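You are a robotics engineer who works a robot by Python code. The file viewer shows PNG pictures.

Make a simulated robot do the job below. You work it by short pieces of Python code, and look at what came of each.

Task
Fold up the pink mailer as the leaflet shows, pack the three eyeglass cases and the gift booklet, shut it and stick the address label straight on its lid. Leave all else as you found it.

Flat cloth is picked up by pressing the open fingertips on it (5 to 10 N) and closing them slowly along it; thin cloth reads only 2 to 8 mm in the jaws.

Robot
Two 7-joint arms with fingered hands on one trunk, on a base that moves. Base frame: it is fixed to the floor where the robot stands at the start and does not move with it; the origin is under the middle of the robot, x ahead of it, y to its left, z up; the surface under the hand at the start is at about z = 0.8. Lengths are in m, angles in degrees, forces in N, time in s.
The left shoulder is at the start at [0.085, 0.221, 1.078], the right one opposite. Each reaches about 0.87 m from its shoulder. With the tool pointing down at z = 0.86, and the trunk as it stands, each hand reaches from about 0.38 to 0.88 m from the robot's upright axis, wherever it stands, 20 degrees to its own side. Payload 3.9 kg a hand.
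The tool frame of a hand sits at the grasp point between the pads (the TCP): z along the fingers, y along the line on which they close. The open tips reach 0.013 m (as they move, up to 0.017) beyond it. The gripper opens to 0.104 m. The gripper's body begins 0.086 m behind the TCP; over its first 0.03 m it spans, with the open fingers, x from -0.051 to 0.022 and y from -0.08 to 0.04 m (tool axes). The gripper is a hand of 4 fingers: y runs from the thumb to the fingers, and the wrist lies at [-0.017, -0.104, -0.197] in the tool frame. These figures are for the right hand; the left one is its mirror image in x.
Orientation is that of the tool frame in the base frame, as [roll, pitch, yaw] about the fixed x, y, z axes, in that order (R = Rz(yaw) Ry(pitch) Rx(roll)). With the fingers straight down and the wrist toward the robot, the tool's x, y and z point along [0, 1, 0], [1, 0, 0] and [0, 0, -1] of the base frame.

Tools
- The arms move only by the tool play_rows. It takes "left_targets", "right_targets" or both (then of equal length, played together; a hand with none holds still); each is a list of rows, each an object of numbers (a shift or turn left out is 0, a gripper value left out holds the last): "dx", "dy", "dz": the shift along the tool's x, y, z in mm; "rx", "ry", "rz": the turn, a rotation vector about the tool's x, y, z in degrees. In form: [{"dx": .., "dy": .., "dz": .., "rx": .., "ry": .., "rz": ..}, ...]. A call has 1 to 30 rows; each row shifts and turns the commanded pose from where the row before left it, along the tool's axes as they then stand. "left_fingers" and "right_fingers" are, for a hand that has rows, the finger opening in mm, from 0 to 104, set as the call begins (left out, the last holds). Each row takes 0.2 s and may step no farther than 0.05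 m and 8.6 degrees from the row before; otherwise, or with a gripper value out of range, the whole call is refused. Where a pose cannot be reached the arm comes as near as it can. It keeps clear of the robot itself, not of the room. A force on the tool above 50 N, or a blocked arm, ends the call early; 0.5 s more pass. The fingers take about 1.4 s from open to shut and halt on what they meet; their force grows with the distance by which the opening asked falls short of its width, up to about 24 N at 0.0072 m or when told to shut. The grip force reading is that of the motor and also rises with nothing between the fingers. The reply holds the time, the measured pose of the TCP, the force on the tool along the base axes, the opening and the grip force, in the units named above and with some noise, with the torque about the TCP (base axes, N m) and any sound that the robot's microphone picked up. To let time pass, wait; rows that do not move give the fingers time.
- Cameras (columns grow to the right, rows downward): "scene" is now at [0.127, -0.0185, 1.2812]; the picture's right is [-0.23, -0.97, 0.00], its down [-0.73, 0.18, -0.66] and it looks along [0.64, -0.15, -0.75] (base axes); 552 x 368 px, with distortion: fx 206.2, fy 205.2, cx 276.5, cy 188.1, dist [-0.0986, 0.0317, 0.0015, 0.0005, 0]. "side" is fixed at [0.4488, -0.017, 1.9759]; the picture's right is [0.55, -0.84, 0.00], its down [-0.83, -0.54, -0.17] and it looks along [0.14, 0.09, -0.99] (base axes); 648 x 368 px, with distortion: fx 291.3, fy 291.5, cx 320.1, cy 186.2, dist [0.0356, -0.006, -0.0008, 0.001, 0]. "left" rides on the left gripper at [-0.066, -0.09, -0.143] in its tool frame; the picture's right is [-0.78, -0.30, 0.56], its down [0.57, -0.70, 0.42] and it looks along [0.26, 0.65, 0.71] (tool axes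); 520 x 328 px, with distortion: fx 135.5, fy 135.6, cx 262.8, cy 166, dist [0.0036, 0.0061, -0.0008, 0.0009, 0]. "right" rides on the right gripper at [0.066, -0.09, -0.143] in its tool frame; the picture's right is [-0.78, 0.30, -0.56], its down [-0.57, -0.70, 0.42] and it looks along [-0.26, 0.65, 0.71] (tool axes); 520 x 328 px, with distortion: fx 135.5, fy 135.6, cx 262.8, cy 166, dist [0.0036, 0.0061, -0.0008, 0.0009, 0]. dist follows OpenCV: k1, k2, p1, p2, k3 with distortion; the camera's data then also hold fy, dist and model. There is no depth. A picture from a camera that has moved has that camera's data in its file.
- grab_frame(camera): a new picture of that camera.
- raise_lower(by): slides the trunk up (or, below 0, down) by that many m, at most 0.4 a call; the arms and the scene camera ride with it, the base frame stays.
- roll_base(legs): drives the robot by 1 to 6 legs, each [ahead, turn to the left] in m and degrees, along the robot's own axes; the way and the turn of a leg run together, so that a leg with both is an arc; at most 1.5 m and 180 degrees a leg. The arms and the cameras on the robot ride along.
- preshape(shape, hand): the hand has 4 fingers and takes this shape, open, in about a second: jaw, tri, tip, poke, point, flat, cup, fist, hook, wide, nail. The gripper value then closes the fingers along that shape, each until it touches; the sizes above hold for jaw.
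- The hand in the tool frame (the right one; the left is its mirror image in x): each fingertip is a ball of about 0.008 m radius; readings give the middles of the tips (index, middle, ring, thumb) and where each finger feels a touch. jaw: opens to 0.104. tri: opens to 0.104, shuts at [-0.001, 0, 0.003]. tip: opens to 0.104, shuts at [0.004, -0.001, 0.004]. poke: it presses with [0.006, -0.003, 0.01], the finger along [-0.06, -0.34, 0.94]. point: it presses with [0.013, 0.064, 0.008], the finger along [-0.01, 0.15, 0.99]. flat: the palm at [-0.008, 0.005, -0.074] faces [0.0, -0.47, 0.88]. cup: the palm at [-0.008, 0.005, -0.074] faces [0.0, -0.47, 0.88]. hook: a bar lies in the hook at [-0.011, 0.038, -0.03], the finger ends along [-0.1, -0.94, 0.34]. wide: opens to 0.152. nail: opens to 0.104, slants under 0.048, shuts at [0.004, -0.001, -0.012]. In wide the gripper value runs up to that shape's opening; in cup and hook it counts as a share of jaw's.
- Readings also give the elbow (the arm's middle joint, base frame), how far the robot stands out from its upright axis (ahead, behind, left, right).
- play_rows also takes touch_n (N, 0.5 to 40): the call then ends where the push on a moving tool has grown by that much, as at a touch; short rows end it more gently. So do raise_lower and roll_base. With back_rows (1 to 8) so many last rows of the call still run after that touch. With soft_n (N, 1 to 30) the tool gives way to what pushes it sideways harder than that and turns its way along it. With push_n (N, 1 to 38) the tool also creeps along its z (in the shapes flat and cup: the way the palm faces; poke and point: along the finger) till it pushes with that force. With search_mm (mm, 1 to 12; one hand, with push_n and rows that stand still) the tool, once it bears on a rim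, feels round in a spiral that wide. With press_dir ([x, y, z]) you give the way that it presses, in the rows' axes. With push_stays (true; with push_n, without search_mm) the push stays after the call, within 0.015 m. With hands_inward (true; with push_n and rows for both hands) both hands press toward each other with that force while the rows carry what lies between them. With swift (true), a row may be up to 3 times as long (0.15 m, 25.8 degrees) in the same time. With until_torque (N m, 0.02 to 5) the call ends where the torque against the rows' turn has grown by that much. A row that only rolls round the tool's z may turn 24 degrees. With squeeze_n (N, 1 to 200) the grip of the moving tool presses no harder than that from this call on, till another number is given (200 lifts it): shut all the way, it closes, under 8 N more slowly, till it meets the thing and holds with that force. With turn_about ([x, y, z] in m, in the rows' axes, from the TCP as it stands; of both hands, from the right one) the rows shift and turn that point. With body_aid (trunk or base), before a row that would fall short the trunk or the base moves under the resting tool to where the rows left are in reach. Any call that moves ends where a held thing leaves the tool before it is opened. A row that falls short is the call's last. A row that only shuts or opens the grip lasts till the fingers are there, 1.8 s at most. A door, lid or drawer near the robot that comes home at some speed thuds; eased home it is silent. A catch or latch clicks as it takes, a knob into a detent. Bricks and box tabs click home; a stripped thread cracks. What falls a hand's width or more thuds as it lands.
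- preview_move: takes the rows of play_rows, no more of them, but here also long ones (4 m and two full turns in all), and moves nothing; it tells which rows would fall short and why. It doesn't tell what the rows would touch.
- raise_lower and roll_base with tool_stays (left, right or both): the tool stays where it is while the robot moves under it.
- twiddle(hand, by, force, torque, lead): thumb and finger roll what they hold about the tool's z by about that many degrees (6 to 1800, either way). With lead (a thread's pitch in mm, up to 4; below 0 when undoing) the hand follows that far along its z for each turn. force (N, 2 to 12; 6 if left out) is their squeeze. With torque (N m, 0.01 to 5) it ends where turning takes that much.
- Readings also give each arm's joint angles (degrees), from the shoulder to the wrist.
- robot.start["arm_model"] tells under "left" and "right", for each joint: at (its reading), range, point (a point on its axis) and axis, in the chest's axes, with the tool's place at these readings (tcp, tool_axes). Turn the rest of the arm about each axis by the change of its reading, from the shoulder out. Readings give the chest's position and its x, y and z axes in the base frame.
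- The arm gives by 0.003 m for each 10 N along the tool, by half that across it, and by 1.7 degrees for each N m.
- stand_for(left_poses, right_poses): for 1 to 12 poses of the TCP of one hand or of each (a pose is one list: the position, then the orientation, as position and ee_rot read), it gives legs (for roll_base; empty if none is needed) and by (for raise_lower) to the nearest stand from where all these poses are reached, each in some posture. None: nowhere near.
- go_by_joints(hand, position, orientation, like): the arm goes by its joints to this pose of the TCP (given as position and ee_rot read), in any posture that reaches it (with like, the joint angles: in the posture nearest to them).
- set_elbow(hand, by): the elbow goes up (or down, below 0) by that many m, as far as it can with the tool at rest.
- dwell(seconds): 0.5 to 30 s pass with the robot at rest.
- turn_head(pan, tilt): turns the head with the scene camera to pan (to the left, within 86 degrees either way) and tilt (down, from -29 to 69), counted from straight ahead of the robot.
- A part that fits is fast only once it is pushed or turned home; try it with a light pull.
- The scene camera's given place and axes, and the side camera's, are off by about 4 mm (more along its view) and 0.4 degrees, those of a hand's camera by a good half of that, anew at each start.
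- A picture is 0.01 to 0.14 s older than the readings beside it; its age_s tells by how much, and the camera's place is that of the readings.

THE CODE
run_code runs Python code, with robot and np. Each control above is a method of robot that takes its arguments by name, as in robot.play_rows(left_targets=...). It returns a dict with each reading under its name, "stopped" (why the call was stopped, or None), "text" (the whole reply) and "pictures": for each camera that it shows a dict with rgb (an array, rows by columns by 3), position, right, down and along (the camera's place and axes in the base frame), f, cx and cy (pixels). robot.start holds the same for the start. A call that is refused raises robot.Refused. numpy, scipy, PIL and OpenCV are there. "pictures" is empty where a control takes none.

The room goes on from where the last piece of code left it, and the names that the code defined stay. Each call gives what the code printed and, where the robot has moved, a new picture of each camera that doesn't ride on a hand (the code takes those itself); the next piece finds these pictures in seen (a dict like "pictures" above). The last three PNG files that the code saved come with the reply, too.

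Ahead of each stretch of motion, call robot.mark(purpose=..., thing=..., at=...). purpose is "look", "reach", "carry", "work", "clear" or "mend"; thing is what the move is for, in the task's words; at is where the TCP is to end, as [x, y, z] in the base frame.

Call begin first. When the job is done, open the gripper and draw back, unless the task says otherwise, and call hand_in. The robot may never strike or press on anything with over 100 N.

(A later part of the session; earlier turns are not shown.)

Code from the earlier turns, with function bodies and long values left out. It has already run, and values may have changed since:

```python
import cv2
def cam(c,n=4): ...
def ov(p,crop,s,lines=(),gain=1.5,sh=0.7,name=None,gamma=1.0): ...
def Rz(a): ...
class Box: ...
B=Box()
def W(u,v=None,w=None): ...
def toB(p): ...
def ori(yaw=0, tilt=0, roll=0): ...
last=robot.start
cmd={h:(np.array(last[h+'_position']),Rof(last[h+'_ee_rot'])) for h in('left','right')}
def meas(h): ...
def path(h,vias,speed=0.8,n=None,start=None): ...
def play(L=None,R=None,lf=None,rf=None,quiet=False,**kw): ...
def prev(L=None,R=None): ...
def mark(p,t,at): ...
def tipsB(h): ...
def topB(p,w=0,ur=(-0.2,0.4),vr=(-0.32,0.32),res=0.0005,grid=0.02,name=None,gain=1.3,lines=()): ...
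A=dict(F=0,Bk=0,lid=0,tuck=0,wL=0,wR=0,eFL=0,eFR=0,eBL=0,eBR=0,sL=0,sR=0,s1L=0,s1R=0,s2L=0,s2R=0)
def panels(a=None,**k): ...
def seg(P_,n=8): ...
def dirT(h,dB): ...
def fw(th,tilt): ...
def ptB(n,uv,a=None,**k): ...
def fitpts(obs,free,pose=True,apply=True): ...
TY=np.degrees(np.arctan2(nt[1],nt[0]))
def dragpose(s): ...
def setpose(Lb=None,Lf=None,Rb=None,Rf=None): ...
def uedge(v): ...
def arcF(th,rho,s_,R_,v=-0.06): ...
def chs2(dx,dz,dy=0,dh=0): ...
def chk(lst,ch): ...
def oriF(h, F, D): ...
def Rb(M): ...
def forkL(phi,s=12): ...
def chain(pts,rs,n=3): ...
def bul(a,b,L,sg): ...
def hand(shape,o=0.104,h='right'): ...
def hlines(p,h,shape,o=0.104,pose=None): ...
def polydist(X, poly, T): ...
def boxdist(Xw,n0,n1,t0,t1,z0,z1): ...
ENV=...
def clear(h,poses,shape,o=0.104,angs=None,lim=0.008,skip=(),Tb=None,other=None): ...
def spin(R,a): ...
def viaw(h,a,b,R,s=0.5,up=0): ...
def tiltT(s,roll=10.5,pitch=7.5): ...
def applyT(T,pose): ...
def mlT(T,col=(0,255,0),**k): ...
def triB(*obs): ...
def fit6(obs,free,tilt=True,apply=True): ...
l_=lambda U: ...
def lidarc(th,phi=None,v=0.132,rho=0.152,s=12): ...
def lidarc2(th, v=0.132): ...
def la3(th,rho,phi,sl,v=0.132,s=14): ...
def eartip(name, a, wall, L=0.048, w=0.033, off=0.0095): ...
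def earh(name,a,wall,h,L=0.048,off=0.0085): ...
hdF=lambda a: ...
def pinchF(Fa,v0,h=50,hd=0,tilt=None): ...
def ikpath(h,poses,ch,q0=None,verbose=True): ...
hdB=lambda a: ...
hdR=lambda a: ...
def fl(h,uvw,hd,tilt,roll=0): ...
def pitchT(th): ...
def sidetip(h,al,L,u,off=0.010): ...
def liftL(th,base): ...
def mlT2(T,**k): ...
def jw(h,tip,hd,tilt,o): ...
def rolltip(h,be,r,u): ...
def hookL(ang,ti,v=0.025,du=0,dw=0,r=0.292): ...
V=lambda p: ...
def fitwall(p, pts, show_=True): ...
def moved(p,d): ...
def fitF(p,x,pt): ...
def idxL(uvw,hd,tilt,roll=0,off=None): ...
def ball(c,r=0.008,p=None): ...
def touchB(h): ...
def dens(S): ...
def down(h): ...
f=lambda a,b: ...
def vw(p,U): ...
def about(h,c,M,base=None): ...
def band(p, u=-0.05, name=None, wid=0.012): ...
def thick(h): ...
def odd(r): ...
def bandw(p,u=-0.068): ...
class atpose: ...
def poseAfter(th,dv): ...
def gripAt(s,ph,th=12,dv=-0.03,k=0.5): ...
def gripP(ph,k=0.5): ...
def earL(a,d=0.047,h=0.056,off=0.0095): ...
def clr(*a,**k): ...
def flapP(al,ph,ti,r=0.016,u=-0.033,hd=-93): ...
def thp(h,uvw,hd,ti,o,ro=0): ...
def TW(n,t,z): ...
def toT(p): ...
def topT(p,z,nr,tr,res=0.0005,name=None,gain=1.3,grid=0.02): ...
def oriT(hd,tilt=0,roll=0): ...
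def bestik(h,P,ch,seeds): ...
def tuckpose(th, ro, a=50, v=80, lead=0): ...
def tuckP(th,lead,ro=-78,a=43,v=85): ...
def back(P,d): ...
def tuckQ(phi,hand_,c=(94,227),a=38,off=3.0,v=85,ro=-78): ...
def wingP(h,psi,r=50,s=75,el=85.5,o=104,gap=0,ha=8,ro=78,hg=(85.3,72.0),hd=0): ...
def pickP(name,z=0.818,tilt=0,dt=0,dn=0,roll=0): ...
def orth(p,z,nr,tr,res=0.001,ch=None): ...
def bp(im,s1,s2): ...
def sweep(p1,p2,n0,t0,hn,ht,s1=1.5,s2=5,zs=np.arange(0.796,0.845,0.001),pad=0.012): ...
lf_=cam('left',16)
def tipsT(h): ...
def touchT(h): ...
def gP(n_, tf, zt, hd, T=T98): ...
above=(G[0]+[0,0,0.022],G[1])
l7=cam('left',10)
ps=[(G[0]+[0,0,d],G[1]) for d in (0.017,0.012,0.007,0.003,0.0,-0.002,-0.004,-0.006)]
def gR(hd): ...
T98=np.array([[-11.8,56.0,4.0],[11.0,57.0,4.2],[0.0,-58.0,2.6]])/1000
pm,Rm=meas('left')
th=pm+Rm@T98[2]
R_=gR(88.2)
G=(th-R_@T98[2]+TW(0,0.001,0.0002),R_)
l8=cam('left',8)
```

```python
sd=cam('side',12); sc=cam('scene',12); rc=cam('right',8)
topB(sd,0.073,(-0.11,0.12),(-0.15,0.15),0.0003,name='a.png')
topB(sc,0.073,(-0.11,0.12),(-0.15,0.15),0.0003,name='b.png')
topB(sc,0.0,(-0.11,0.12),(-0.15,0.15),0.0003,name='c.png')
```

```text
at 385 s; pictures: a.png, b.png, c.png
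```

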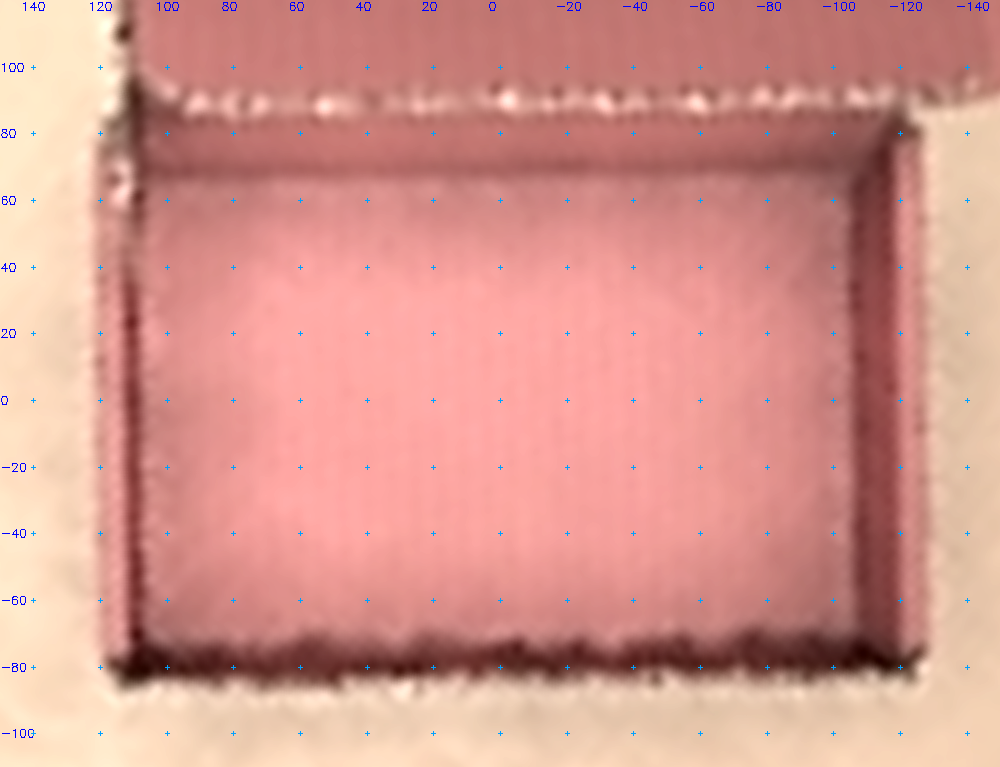

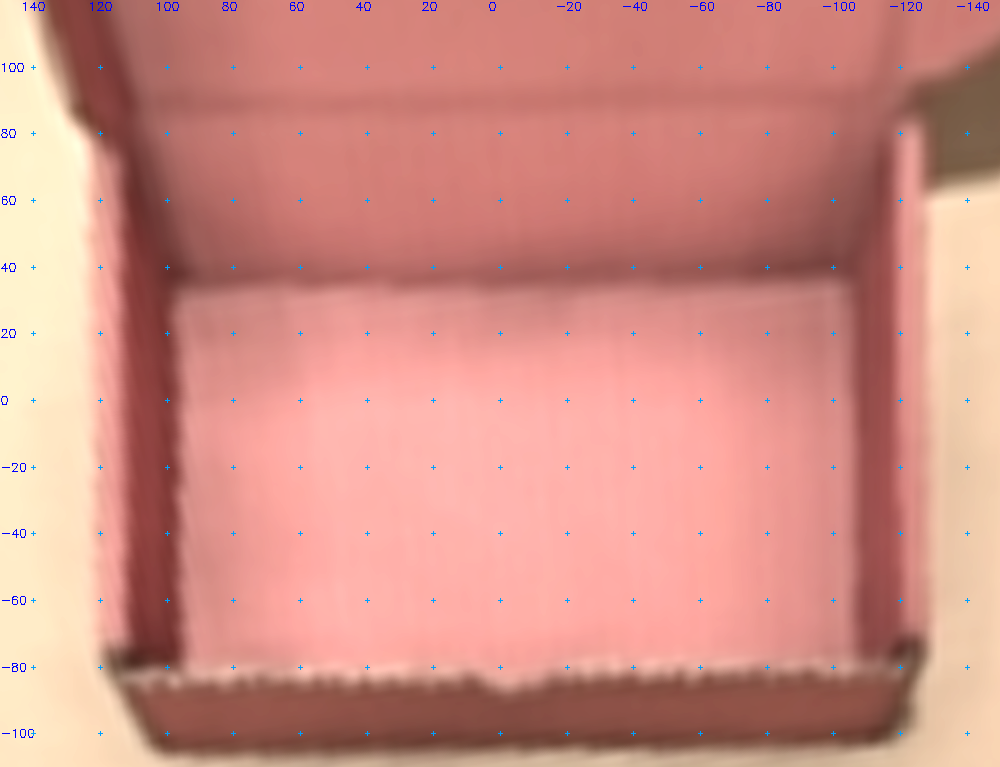

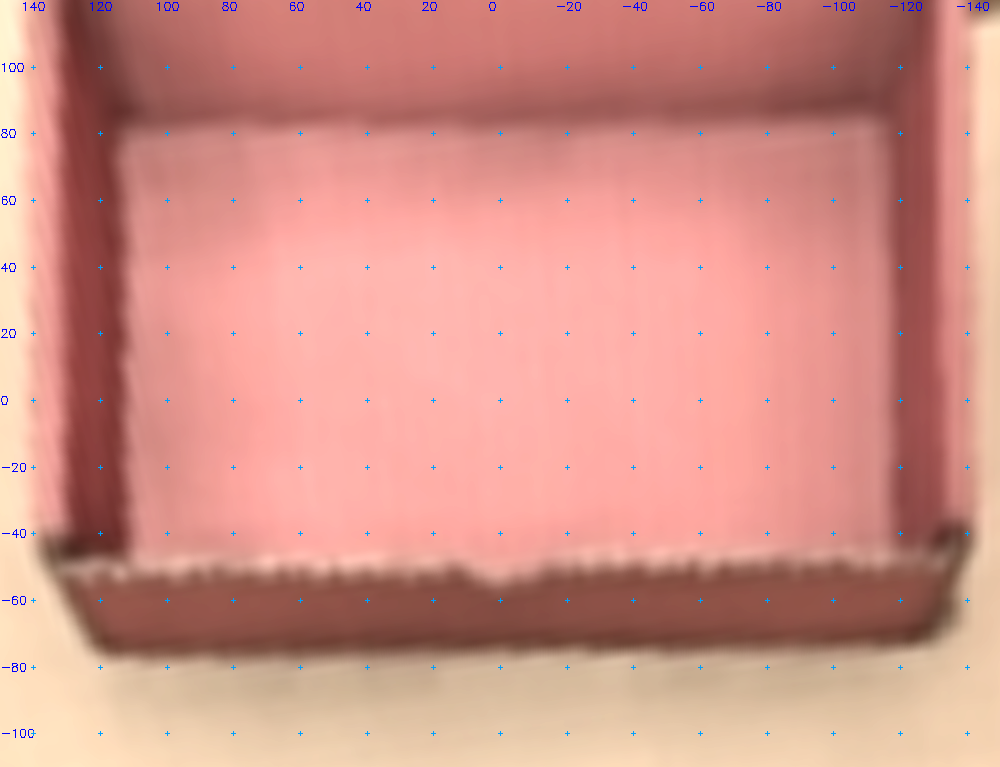

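```python
B.c=W(0.001,-0.003,0); B.yaw+=0.5
_hand0=hand
def hand(shape,o=0.104,h='right'):
    if shape!='tri': return _hand0(shape,o,h)
    S=_hand0('jaw',o,h); S['ring']=_hand0('point',o,h)['ring']; return S
def placeP(Pg,c,hd,uvw,hdB=0):
    # Pg grasp pose, object centre c (world), object's y heading hd (table) -> hand pose for the object at uvw
    Q=Rz(B.yaw+hdB-(TY+hd)); return (W(uvw)+Q@(Pg[0]-c),Q@Pg[1])
def objpts(P,Pg,c,hd,L=0.174,Wd=0.09,th=0.011):
    X=np.array([[a,b,z] for a in np.linspace(-L/2,L/2,9) for b in np.linspace(-Wd/2,Wd/2,5) for z in(-th/2,th/2)])
    Xw=c+X@Rz(TY+hd-90).T
    return P[0]+(Xw-Pg[0])@Pg[1]@P[1].T
def objclr(ps,Pg,c,hd,lim=0.012,**k):
    Pn=panels(A);res={}
    for i,P in enumerate(ps):
        Xw=objpts(P,Pg,c,hd,**k);Xb=toB(Xw)
        ds={k_:boxdist(Xw,*e).min() for k_,e in ENV.items()}
        for k_,(poly,Tm) in Pn.items(): ds[k_]=polydist(Xb,poly,Tm).min()
        for k_,d in ds.items():
            if d<lim: res.setdefault(k_,[]).append((i,int(round(d*1000))))
    print('   obj',res or 'clear'); return res
Pg=meas('left'); cO=TW(0.548,0.4535,0.811); hO=88.2
mark('carry','orange eyeglass case',placeP(Pg,cO,hO,(-0.002,0,0.0055))[0])
c0=cmd['left']
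r=play(L=[(c0[0]+[0,0,d],c0[1]) for d in (0.005,0.014,0.028)])
print(np.round(tipsT('left'),1)); print(touchT('left'))
l9=cam('left',8)
ov(l9,(200,80,420,300),5,name='b.png',gain=1.5,gamma=0.8)
```

```text
t 385.6 stopped None
  left B [ 24.9 408.3  42.9] err [-0.2 -0.2  2. ] ang 0.3 F [-0.2 -0.1 -0.2] M [-0.   -0.03  0.01] w 0.0856 gf 8.8 q [  76.   75. -110.  113.   52.  -78.  149.]
  right B [ 164.7 -182.5  146.3] err [-1.5  0.1  0.8] ang 0.2 F [0.8 1.3 0.3] M [-0.02  0.02  0.  ] w 0.0771 gf 0.0 q [  5.  12.  19. 101.  84. -63.  12.]
  > left_touch: [[-0.0115, 0.0451, 0.0058], [0.0112, 0.0451, 0.0026], -, [0.0001, -0.0459, 0.0028]]
  > left joints allow a turn about the tool's z of: [360.0, -40.0]
[[559.6 500.4 842.9]
 [538.6 501.7 842.7]
 [513.6 445.6 908.1]
 [545.1 398.6 842.8]]
[[560.7, 495.6, 841.1], [537.9, 496.4, 843.0], None, [545.9, 405.0, 842.8]]
at 386 s; pictures: scene, side, b.png
```

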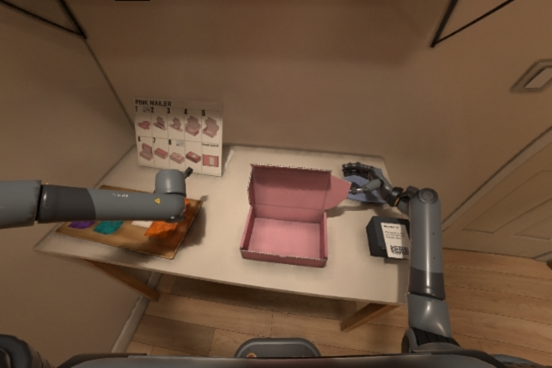

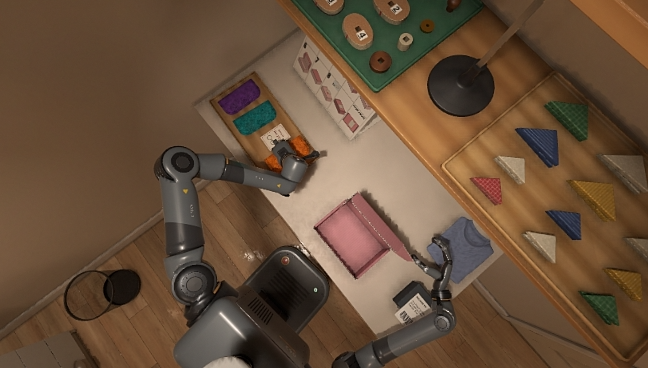

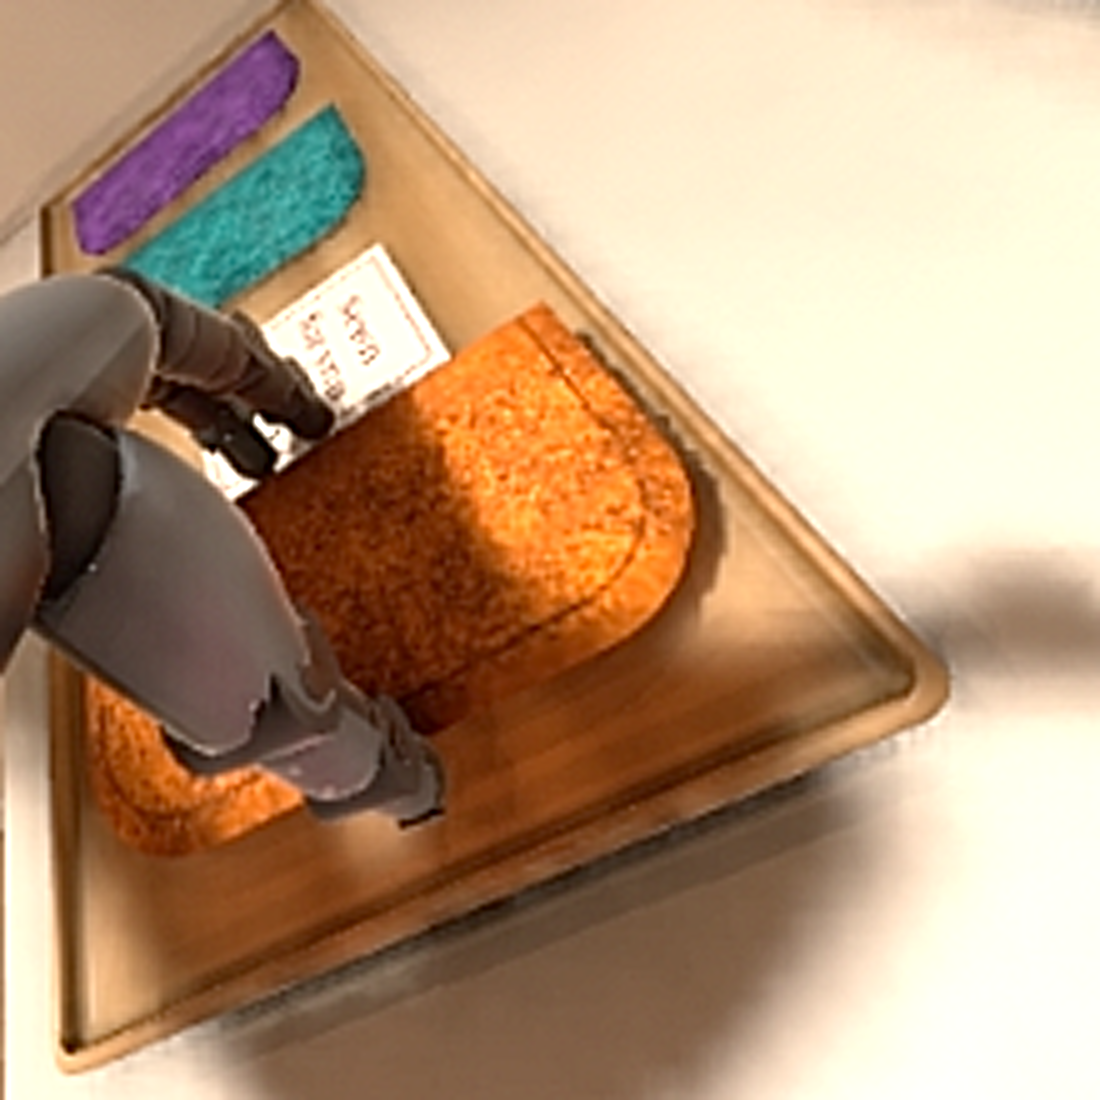

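```python
def carryV(Pg,c,hd,wend,u=-0.001,v=0.0,pre=()):
    V=list(pre)+[((-0.035,0.23,0.108),30),((-0.050,0.115,0.110),4),((-0.044,0.025,0.108),0),((-0.008,v,0.090),0),((u,v,max(0.055,wend+0.02)),0),((u,v,wend),0)]
    return [placeP(Pg,c,hd,p,h) for p,h in V]
ps=path('left',carryV(Pg,cO,hO,0.011,pre=[((0.008,0.365,0.085),72)]),speed=0.85)
print(len(ps))
t1=clr('left',ps,'tri',0.09,lim=0.012,other=('right','jaw',0.076,meas('right'))); objclr(ps,Pg,cO,hO)
r=prev(L=ps)
o=ikpath('left',ps[::2],chs2(0,0))
```

```text
19
    left ('index', 'table') [(18, 10)]
    left ('index', 'base') [(18, 7)]
    left ('middle', 'table') [(18, 9)]
    left ('middle', 'base') [(18, 6)]
    left ('thumb', 'table') [(18, 9)]
    left ('thumb', 'base') [(18, 7)]
   obj {'tray': [(0, 11)], 'table': [(18, 8)], 'base': [(18, 6)]}
every row is in reach
left fingertips at the last pose, as now bent (base frame): [[0.556, -0.139, 0.819], [0.563, -0.118, 0.819], [0.515, -0.079, 0.884], [0.461, -0.098, 0.818]]
    0 [ 44.  74. -71. 114.  41. -91. 137.] 0.0
    1 [ 40.  80. -65. 126.  38. -91. 129.] 0.0
    2 [ 22.  74. -46. 133.  27. -94. 113.] 0.0
    3 [  -1.   30.  -22.  133.   -6. -100.   66.] 0.0
    4 [ -3.  30. -27. 138.  -5. -97.  58.] 0.0
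    5 [ -2.  31. -34. 141.  -3. -94.  52.] 0.0
    6 [  5.  32. -44. 141.  -1. -93.  52.] 0.0
    7 [ 27.  36. -63. 135.   6. -95.  72.] 0.0
    8 [ 41.  39. -76. 123.  11. -82.  85.] 0.0
    9 [ 40.  38. -79. 118.   7. -77.  87.] 0.0
at 386 s; pictures: scene, side
```

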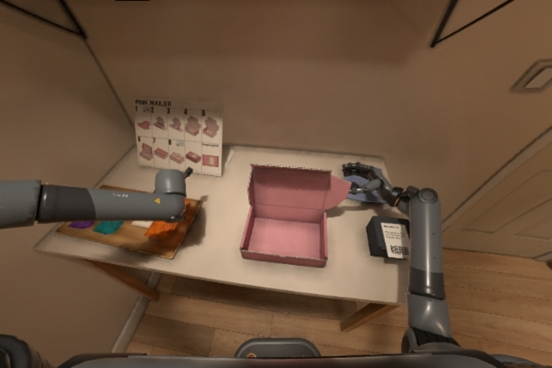

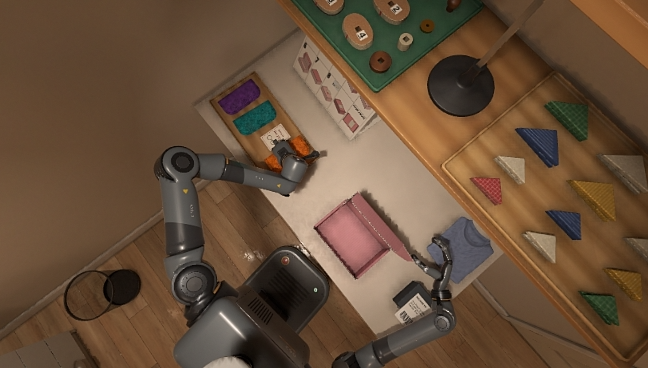

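```python
r=play(L=ps)
if not r['stopped']:
    c0=cmd['left']
    r=play(L=[(c0[0]-[0,0,d],c0[1]) for d in (0.003,0.005,0.007,0.009)],touch_n=1.5)
    print(np.round(tipsB('left'),1)); print(thick('left'))
S7={c:cam(c,4) for c in ('scene','left','side')}
ov(S7['left'],(100,20,460,328),3,name='a.png',gain=1.3)
topB(S7['side'],0.01,(-0.13,0.14),(-0.16,0.16),0.0004,name='b.png')
```

```text
t 392.4 stopped None
  left B [-6.4  2.1 17.4] err [-4.6 -0.6 -0.1] ang 0.1 F [ 0.8  0.2 -0.4] M [0.03 0.01 0.  ] w 0.0865 gf 9.4 q [ 11.  19. -56. 114. -10. -80.  57.]
  right B [ 164.8 -182.3  146.2] err [-1.4  0.2  0.7] ang 0.2 F [-0.1  0.9  1.2] M [0.   0.03 0.03] w 0.0771 gf 0.0 q [  5.  13.  19. 101.  84. -63.  12.]
  > left_touch: [[-0.0118, 0.0438, 0.0049], [0.0106, 0.0443, 0.0035], -, [-0.0017, -0.0462, 0.0031]]
  > left joints allow a turn about the tool's z of: [260.0, -50.0]
t 393.8 stopped stopped in row 4 (left hand): the force on the tool changed by as much as was asked; the commanded pose now lies on the row's line, as far along as the tool got
  left B [-3.5  4.3 13.1] err [-1.7  1.5  4.6] ang 0.2 F [0.1 0.1 0.7] M [ 0.01 -0.03 -0.02] w 0.086 gf 8.9 q [ 11.  19. -56. 114. -10. -78.  57.]
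  right B [ 164.7 -182.6  146.2] err [-1.6 -0.1  0.7] ang 0.2 F [-0.2 -0.7  0.3] M [-0.01 -0.01 -0.01] w 0.0771 gf 0.0 q [  5.  13.  19. 101.  84. -63.  12.]
  > left_touch: [[-0.011, 0.0439, 0.0052], [0.0112, 0.0446, 0.0044], -, [-0.0001, -0.0469, 0.0034]]
  > left joints allow a turn about the tool's z of: [260.0, -50.0]
  > stopped in row 4 (left hand): the force on the tool changed by as much as was asked; the commanded pose now lies on the row's line, as far along as the tool got
[[ 46.5  -6.3  10.6]
 [ 47.1  15.5   9.3]
 [ -7.9  38.2  75.4]
 [-56.9   4.2   8.3]]
[(40.5, -7.0, 9.2), (41.2, 15.2, 8.8), None, (-50.3, 4.1, 9.0)]
at 394 s; pictures: scene, side, a.png, b.png
```

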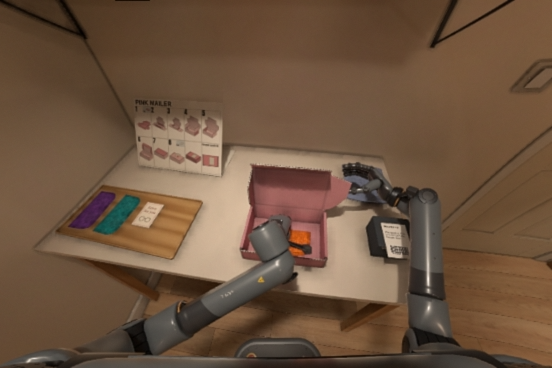

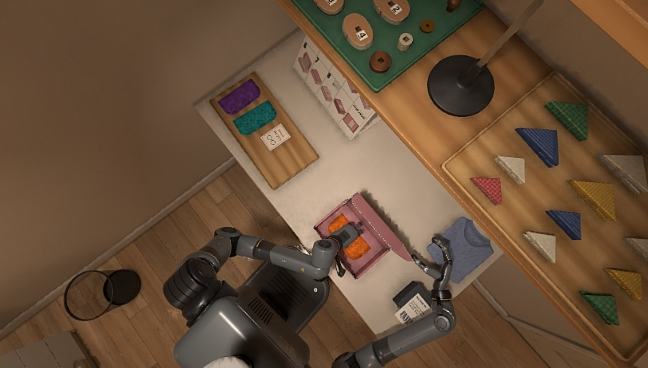

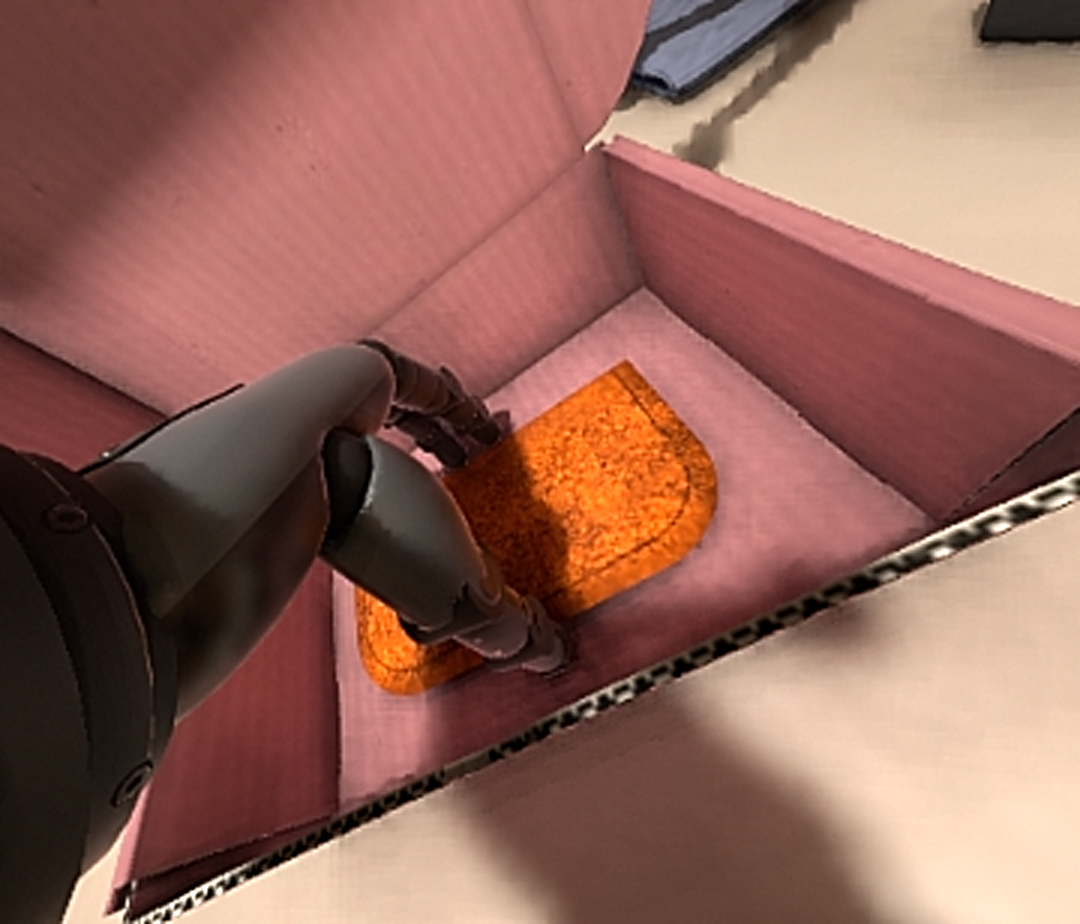

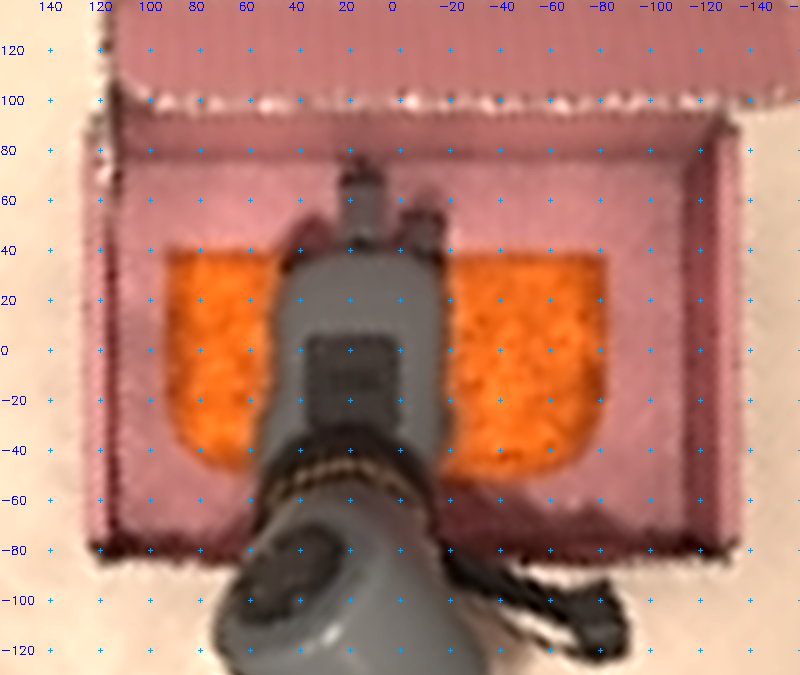

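```python
def edges(p,z,col,n0,t0,ns=(-0.035,-0.02,0,0.02,0.035)):
    res=0.0005;nr=(n0-0.11,n0+0.11);tr=(t0-0.065,t0+0.065)
    im=topT(p,z,nr,tr,res,gain=1,grid=None).astype(np.float32)+1
    ch_=im/im.sum(2,keepdims=True)
    f={'teal':ch_[...,2]+ch_[...,1]-ch_[...,0],'purple':ch_[...,2]-ch_[...,1],'orange':ch_[...,0]-ch_[...,1],'book':ch_[...,2]-ch_[...,0]}[col]
    f=cv2.GaussianBlur(f,(0,0),1.5);H_,W_=f.shape
    ins=np.median(f[H_//2-30:H_//2+30,W_//2-30:W_//2+30]);out=np.median(f[5:20,W_//2-40:W_//2+40]);thr=(ins+out)/2
    def run(v,c):
        a=c
        while a>0 and v[a]>thr: a-=1
        b=c
        while b<len(v)-1 and v[b]>thr: b+=1
        return a+0.5,b-0.5
    o=[]
    for dn in ns:
        i=int(round((nr[1]-(n0+dn))/res));a,b=run(f[i-4:i+5].mean(0),W_//2);o.append((round((n0+dn)*1000),round((tr[1]-a*res)*1000,1),round((tr[1]-b*res)*1000,1)))
    a,b=run(f[:,W_//2-24:W_//2-14].mean(1),H_//2)
    return o,(round((nr[1]-b*res)*1000,1),round((nr[1]-a*res)*1000,1))
sd=cam('side',12)
for col,(n0,t0) in {'teal':(0.541,0.666),'purple':(0.546,0.782),'book':(0.555,0.553)}.items():
    for nm,p in (('side',sd),('L6',lf_),('L7',l7),('L9',l9),('scene',S7['scene'])): print(col,nm,edges(p,0.813,col,n0,t0))
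```

```text
teal side ([(506, 715.8, 628.3), (521, 714.2, 625.8), (541, 712.2, 625.3), (561, 709.2, 622.3), (576, 707.8, 620.3)], (453.8, 627.2))
teal L6 ([(506, 665.8, 666.3), (521, 665.8, 666.3), (541, 711.8, 624.8), (561, 709.2, 621.3), (576, 707.2, 619.8)], (519.8, 630.2))
teal L7 ([(506, 665.8, 666.3), (521, 712.2, 637.8), (541, 710.8, 621.3), (561, 707.8, 617.8), (576, 706.2, 616.3)], (503.8, 630.2))
teal L9 ([(506, 665.8, 666.3), (521, 715.2, 645.8), (541, 713.8, 624.3), (561, 711.2, 620.8), (576, 709.2, 619.3)], (505.8, 631.2))
teal scene ([(506, 718.2, 633.3), (521, 717.8, 630.3), (541, 715.8, 629.8), (561, 712.8, 627.3), (576, 711.2, 624.8)], (455.3, 628.8))
purple side ([(511, 828.2, 739.8), (526, 827.8, 738.8), (546, 827.8, 738.8), (566, 827.2, 738.8), (581, 826.8, 737.8)], (458.8, 633.2))
purple L6 ([(511, 827.2, 737.8), (526, 826.8, 737.2), (546, 827.8, 737.2), (566, 827.2, 737.8), (581, 826.8, 736.2)], (465.3, 634.8))
purple L7 ([(511, 826.2, 732.2), (526, 825.8, 732.2), (546, 826.8, 732.2), (566, 826.2, 732.8), (581, 825.8, 731.8)], (462.8, 635.2))
purple L9 ([(511, 831.2, 736.2), (526, 830.2, 736.8), (546, 830.8, 736.8), (566, 830.8, 736.2), (581, 830.2, 735.8)], (461.8, 636.2))
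purple scene ([(511, 832.8, 744.8), (526, 832.8, 743.7), (546, 833.2, 744.2), (566, 831.8, 743.7), (581, 831.8, 743.2)], (459.8, 634.8))
book side ([(520, 583.8, 539.8), (535, 552.8, 553.3), (555, 552.8, 553.3), (575, 580.3, 524.3), (590, 580.3, 521.3)], (543.2, 559.8))
book L6 ([(520, 591.2, 519.3), (535, 589.8, 535.3), (555, 552.8, 553.3), (575, 552.8, 553.3), (590, 587.2, 547.3)], (506.3, 564.8))
book L7 ([(520, 552.8, 553.3), (535, 552.8, 553.3), (555, 552.8, 553.3), (575, 586.8, 515.3), (590, 586.3, 513.3)], (551.8, 608.3))
book L9 ([(520, 552.8, 553.3), (535, 552.8, 553.3), (555, 552.8, 553.3), (575, 590.2, 521.3), (590, 589.2, 516.3)], (555.2, 554.8))
book scene ([(520, 591.2, 521.3), (535, 590.8, 521.8), (555, 589.8, 520.3), (575, 588.8, 519.3), (590, 588.2, 518.8)], (505.8, 606.3))
at 394 s; pictures: none, as the robot has not moved
```

```python
T100=np.array([[-11.8,57.0,3.9],[11.0,58.0,4.2],[0.0,-58.8,2.3]])/1000
def gC(n_,t_,hd,df,zt,T=T100):
    a=np.radians(hd); return gP(n_+df*np.cos(a),t_+df*np.sin(a),zt,hd,T)
def outV(w0):
    R0=cmd['left'][1]
    return [(W(-0.004,0.004,max(0.06,w0+0.02)),R0),(W(-0.012,0.006,0.097),R0),(W(-0.046,0.03,0.113),R0),(W(-0.052,0.12,0.114),ori(8,0.5,-3)),(W(-0.035,0.25,0.112),ori(30,0.5,-3))]
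cT_=TW(0.5405,0.668,0.811); hT=83.5
G=gC(0.5405,0.668,hT,0.056,0.8128)
above=(G[0]+[0,0,0.014],G[1])
V=outV(0.013)+[(TW(0.535,0.53,0.895),oriT(66,0.5,-3)),(G[0]+TW(0,-0.008,0.045),oriT(81,0.5,-3)),above]
c0=cmd['left']
ps=[(c0[0]+[0,0,0.0005],c0[1]),(c0[0]+[0,0,0.002],c0[1])]
ps+=path('left',V,start=ps[-1],speed=0.9)
print(len(ps))
t1=clr('left',ps[2:-3],'tri',0.1,lim=0.008,skip=('base',)); r=prev(L=ps)
```

```text
22
    left clear
every row is in reach
left fingertips at the last pose, as now bent (base frame): [[0.746, 0.513, 0.825], [0.726, 0.522, 0.824], [0.683, 0.481, 0.891], [0.694, 0.423, 0.825]]
at 394 s; pictures: scene, side
```

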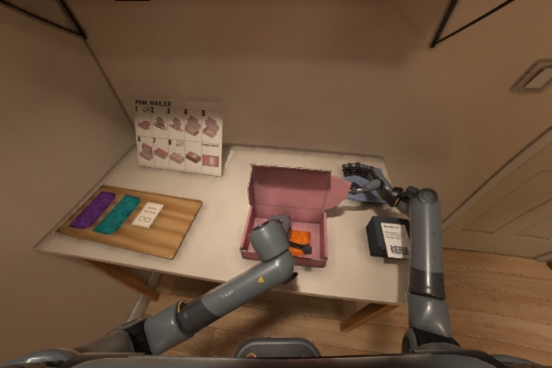

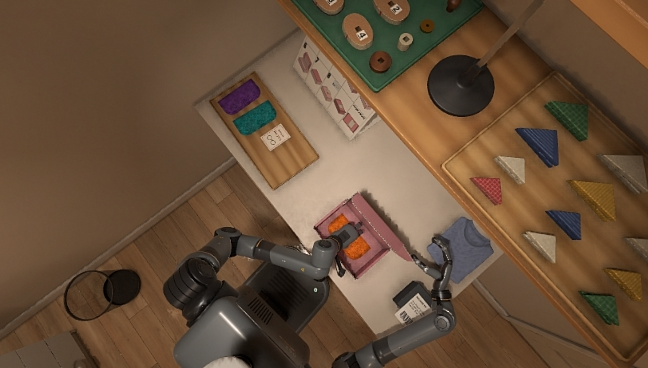

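```python
mark('clear','orange eyeglass case',ps[1][0])
r=play(L=ps[:2],lf=100,squeeze_n=200,quiet=True); print(r['stopped'],odd(r))
mark('reach','teal eyeglass case',G[0])
r=play(L=ps[2:]); print(np.round(tipsT('left'),1))
l10=cam('left',8); sd=cam('side',6)
print(edges(l10,0.813,'teal',0.545,0.666,ns=(0,0.02,0.035,0.05)))
topT(l10,0.813,(0.44,0.66),(0.57,0.83),0.00025,name='a.png',gain=1.6,grid=0.01)
topB(sd,0.01,(-0.13,0.14),(-0.16,0.16),0.0004,name='b.png')
```

```text
None []
t 400.0 stopped None
  left B [ 18.4 622.2  24.8] err [ 0.3 -1.8 -2.5] ang 0.5 F [ 0.8 -0.7 -0.4] M [-0.04  0.02  0.01] w 0.1 gf 0.1 q [ 15.  35.   4.  76.  -1. -79.  71.]
  right B [ 164.9 -182.3  146.1] err [-1.3  0.2  0.6] ang 0.2 F [-0.1  0.3  0.4] M [-0.03 -0.02 -0.04] w 0.0771 gf 0.2 q [  5.  13.  19. 101.  84. -63.  12.]
  > left joints allow a turn about the tool's z of: [120.0, -60.0]
[[559.5 719.4 825.8]
 [535.7 723.6 823. ]
 [506.3 661.9 880.2]
 [533.  607.6 825.8]]
([(545, 714.2, 625.8), (565, 712.2, 622.8), (580, 710.2, 621.3), (595, 709.2, 620.3)], (523.2, 630.8))
at 400 s; pictures: scene, side, a.png, b.png
```

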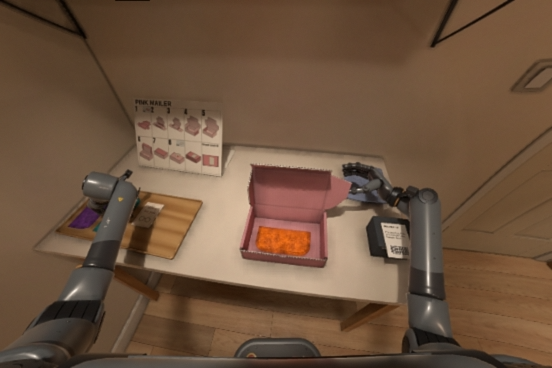

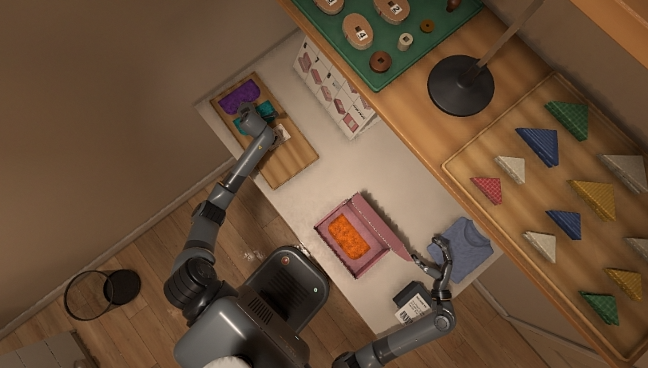

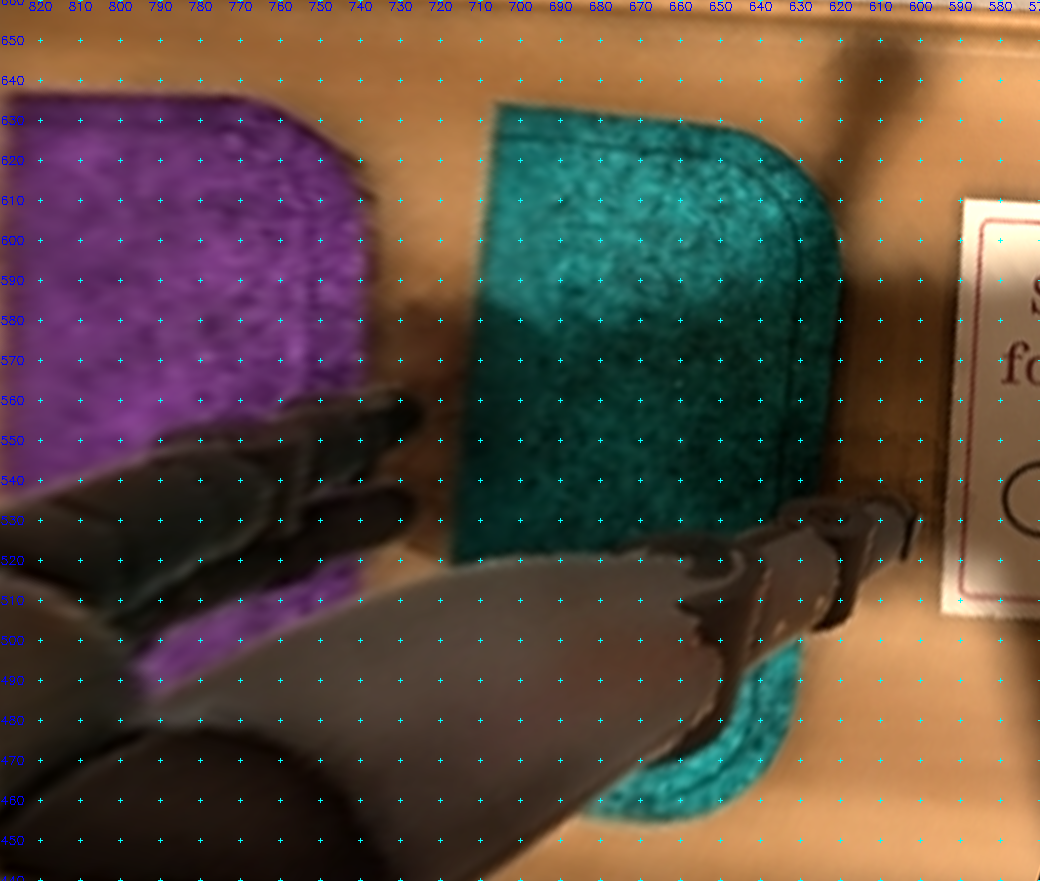

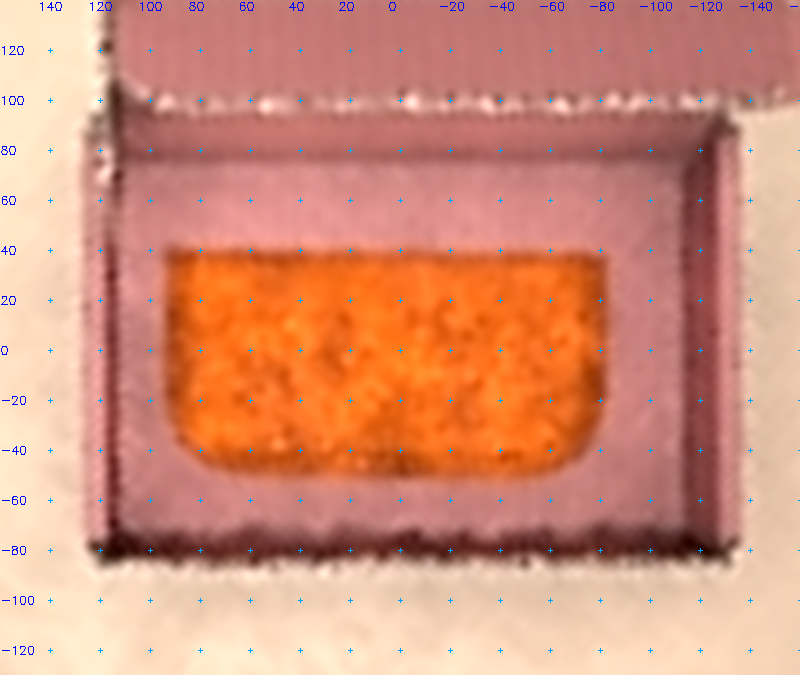

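```python
def gR(hd): return oriT(hd,0.6,0.5)
pm,Rm=meas('left'); err=pm-cmd['left'][0]
G=gC(0.542,0.6695,hT,0.0565,0.8128); print(np.round(toT(G[0]+T100@G[1].T)*1000,1))
Gc=(G[0]-0.6*err,G[1])
ps=[(Gc[0]+[0,0,0.008],Gc[1]),(Gc[0]+[0,0,0.003],Gc[1]),Gc]
r=play(L=ps,touch_n=2.5); print(np.round(tipsT('left'),1),touchT('left'))
tz=tipsT('left')[[0,1,3],2]
if tz.max()<815.5:
    r=play(L=[cmd['left']]*5,lf=60,squeeze_n=9); print(np.round(tipsT('left'),1),touchT('left'))
    tt=touchT('left')
    if tt and tt[0] and tt[1] and tt[3] and last['left_grip_width']>0.08:
        Pg=meas('left'); mid_=(np.array(tt[0])+np.array(tt[1]))/4+np.array(tt[3])/2
        cT_=TW(0.5425,mid_[1]/1000,0.811)
        mark('carry','teal eyeglass case',placeP(Pg,cT_,hT,(-0.003,0.002,0.0165))[0])
        c0=cmd['left']
        r=play(L=[(c0[0]+[0,0,d],c0[1]) for d in (0.005,0.014,0.028)]); print(touchT('left'))
l11=cam('left',8)
ov(l11,(200,80,420,300),5,name='b.png',gain=1.5,gamma=0.8)
```

```text
[[559.7 723.8 812.8]
 [537.1 727.4 812.8]
 [534.8 610.1 813.3]]
t 401.0 stopped None
  left B [ 19.2 626.   14.5] err [-0.6 -1.  -0.3] ang 0.3 F [-0.3 -1.3  0.2] M [0.01 0.   0.04] w 0.0998 gf 0.0 q [ 17.  35.   2.  71.  -2. -79.  71.]
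  right B [ 164.6 -182.5  146.3] err [-1.6  0.   0.8] ang 0.2 F [0.1 1.2 0.2] M [-0.02  0.03  0.01] w 0.0771 gf 0.1 q [  5.  13.  19. 101.  84. -63.  12.]
  > left_touch: [-, [0.0086, 0.0593, 0.0137], -, -]
  > left joints allow a turn about the tool's z of: [120.0, -50.0]
[[560.2 723.2 815.3]
 [535.8 726.6 814.1]
 [510.1 664.8 871.7]
 [533.7 611.5 814.9]] [None, [539.1, 728.7, 804.6], None, None]
t 402.5 stopped None
  left B [ 19.1 626.   14.9] err [-0.7 -1.   0.1] ang 0.3 F [-0.   0.8  2. ] M [ 0.04 -0.01  0.02] w 0.0891 gf 8.8 q [ 17.  35.   2.  71.  -2. -79.  71.]
  right B [ 164.7 -182.6  146.2] err [-1.6 -0.1  0.7] ang 0.2 F [ 0.5 -0.   0. ] M [0.   0.   0.02] w 0.0771 gf 0.1 q [  5.  13.  19. 101.  84. -63.  12.]
  > left_mean force: [0.04, 0.15, 0.91]
  > left_touch: [[-0.0126, 0.0453, 0.0046], [0.0111, 0.0482, 0.0068], -, [0.001, -0.0447, 0.0038]]
  > right_mean force: [0.13, -0.23, -0.02]
  > left joints allow a turn about the tool's z of: [120.0, -50.0]
[[558.2 718.7 813.1]
 [536.3 722.  814.4]
 [510.5 664.5 880.1]
 [533.8 617.6 814.6]] [[558.4, 712.1, 813.9], [535.2, 717.8, 811.8], None, [534.6, 624.3, 813.5]]
t 403.5 stopped None
  left B [ 19.8 626.7  41.9] err [ 0.  -0.3 -0.9] ang 0.4 F [-0.8 -0.1 -0.6] M [ 0.02 -0.   -0.03] w 0.0894 gf 9.2 q [ 17.  37.   2.  75.  -0. -82.  70.]
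  right B [ 164.7 -182.5  146.2] err [-1.5  0.1  0.7] ang 0.2 F [-1.  -0.6 -0.5] M [ 0.   -0.01 -0.01] w 0.0771 gf 0.0 q [  5.  13.  19. 101.  84. -63.  12.]
  > left_touch: [[-0.0113, 0.0451, 0.0057], [0.0111, 0.0448, 0.0031], -, [0.0, -0.0458, 0.0034]]
  > left joints allow a turn about the tool's z of: [120.0, -60.0]
[[558.0, 712.8, 839.7], [535.7, 715.1, 842.4], None, [536.0, 623.8, 840.9]]
at 404 s; pictures: scene, side, b.png
```

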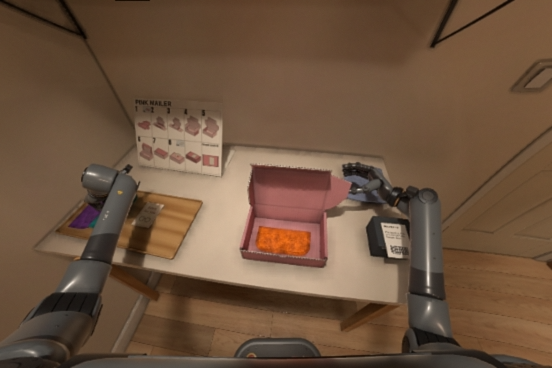

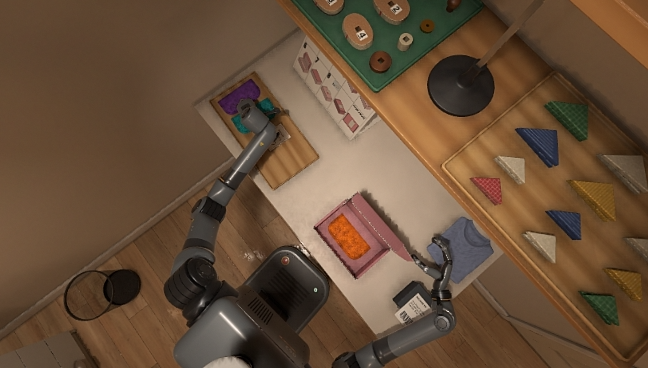

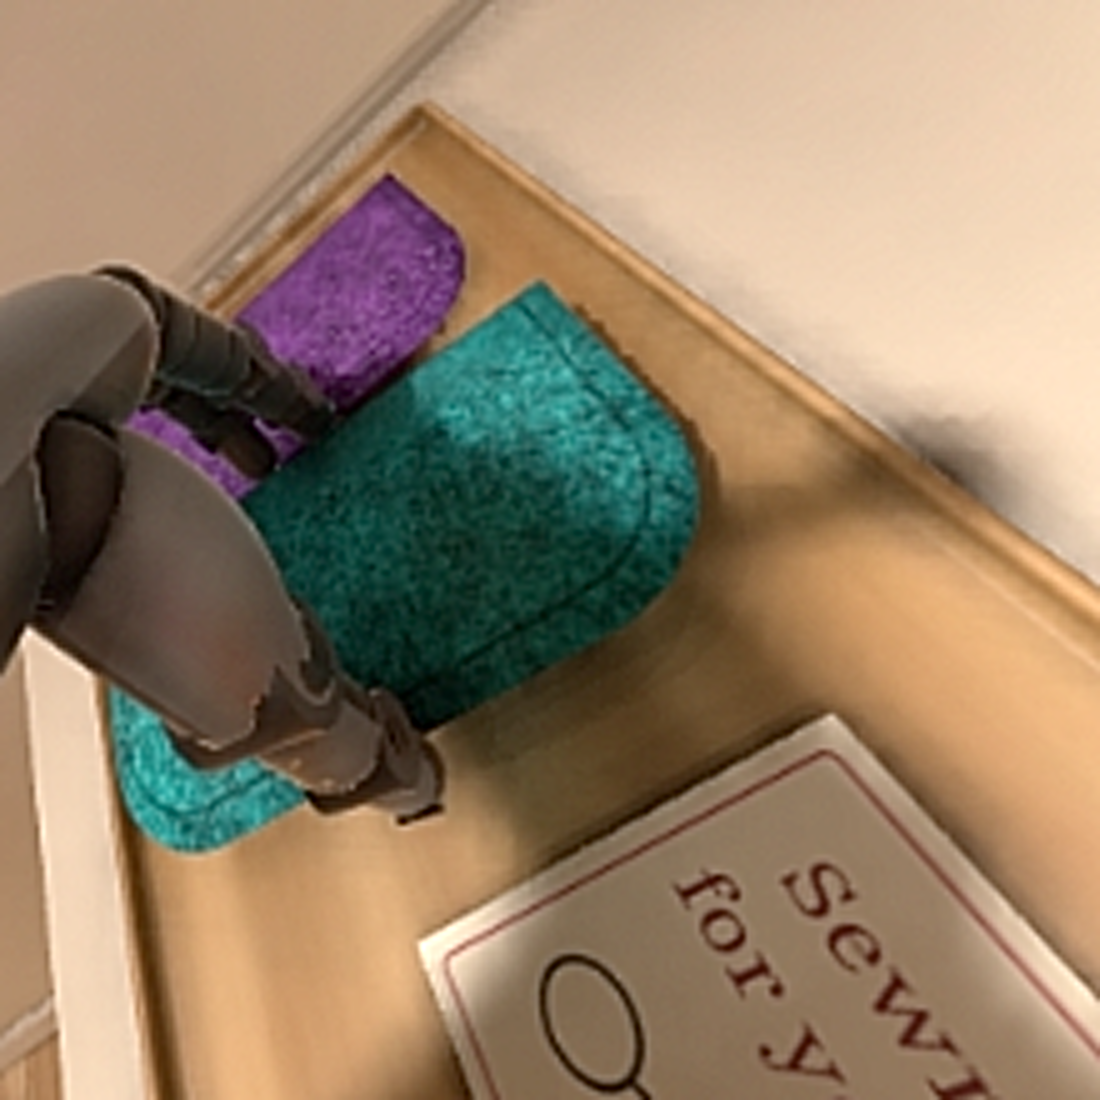

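```python
ps=path('left',carryV(Pg,cT_,hT,0.0245,u=-0.002,v=0.002,pre=[((0.012,0.56,0.075),78),((-0.005,0.39,0.10),56)]),speed=0.85)
print(len(ps))
t1=clr('left',ps,'tri',0.09,lim=0.010,other=('right','jaw',0.076,meas('right'))); oc=objclr(ps,Pg,cT_,hT,lim=0.010)
r=prev(L=ps)
if 'every row is in reach' in r['text'] and 'clear' in t1 and set(oc)<={'tray'}:
    r=play(L=ps)
    if not r['stopped']:
        c0=cmd['left']
        r=play(L=[(c0[0]-[0,0,d],c0[1]) for d in (0.003,0.005,0.007,0.009,0.011)],touch_n=1.5)
        print(np.round(tipsB('left'),1)); print(thick('left'),np.round(toB(Pg[0])*1000,1))
    S7={c:cam(c,4) for c in ('scene','left','side')}
    ov(S7['left'],(100,20,460,328),3,name='a.png',gain=1.3)
    topB(S7['side'],0.02,(-0.13,0.14),(-0.16,0.16),0.0004,name='b.png')
```

```text
20
    left clear
   obj clear
every row is in reach
left fingertips at the last pose, as now bent (base frame): [[0.557, -0.14, 0.83], [0.563, -0.119, 0.831], [0.514, -0.084, 0.898], [0.462, -0.098, 0.83]]
t 408.0 stopped None
  left B [-5.   2.9 32.9] err [-1.7 -0.8  1.5] ang 0.1 F [ 0.7  0.3 -0.8] M [ 0.01 -0.04  0.01] w 0.0872 gf 9.1 q [ 13.  17. -57. 115. -11. -85.  56.]
  right B [ 164.9 -182.4  146.1] err [-1.3  0.1  0.6] ang 0.2 F [-0.3 -0.4 -0.2] M [0.   0.02 0.05] w 0.0771 gf 0.0 q [  5.  13.  19. 101.  84. -63.  12.]
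  > left_touch: [[-0.0128, 0.0463, 0.0047], [0.0109, 0.047, 0.0057], -, [-0.0015, -0.0447, 0.0028]]
  > left joints allow a turn about the tool's z of: [260.0, -50.0]
t 409.3 stopped None
  left B [-4.   2.4 21.9] err [-0.8 -1.2  1.5] ang 0.3 F [1.  0.7 0.1] M [ 0.01 -0.02 -0.03] w 0.0884 gf 9.0 q [ 13.  17. -57. 113. -11. -83.  56.]
  right B [ 164.8 -182.6  146.1] err [-1.5 -0.   0.6] ang 0.2 F [-0.4  0.2 -0.2] M [ 0.03  0.01 -0.04] w 0.0771 gf 0.1 q [  5.  13.  19. 101.  84. -63.  12.]
  > left_touch: [[-0.0113, 0.0455, 0.0059], [0.0107, 0.0463, 0.0036], -, [0.0011, -0.0447, 0.0032]]
  > left joints allow a turn about the tool's z of: [260.0, -50.0]
[[ 47.   -9.5  18.4]
 [ 46.9  13.2  18.3]
 [ -9.2  32.4  85.9]
 [-55.7   2.7  18.1]]
[(41.6, -8.8, 16.6), (42.3, 13.2, 19.0), None, (-48.7, 3.5, 18.1)] [ 19.1 626.   14.9]
at 409 s; pictures: scene, side, a.png, b.png
```

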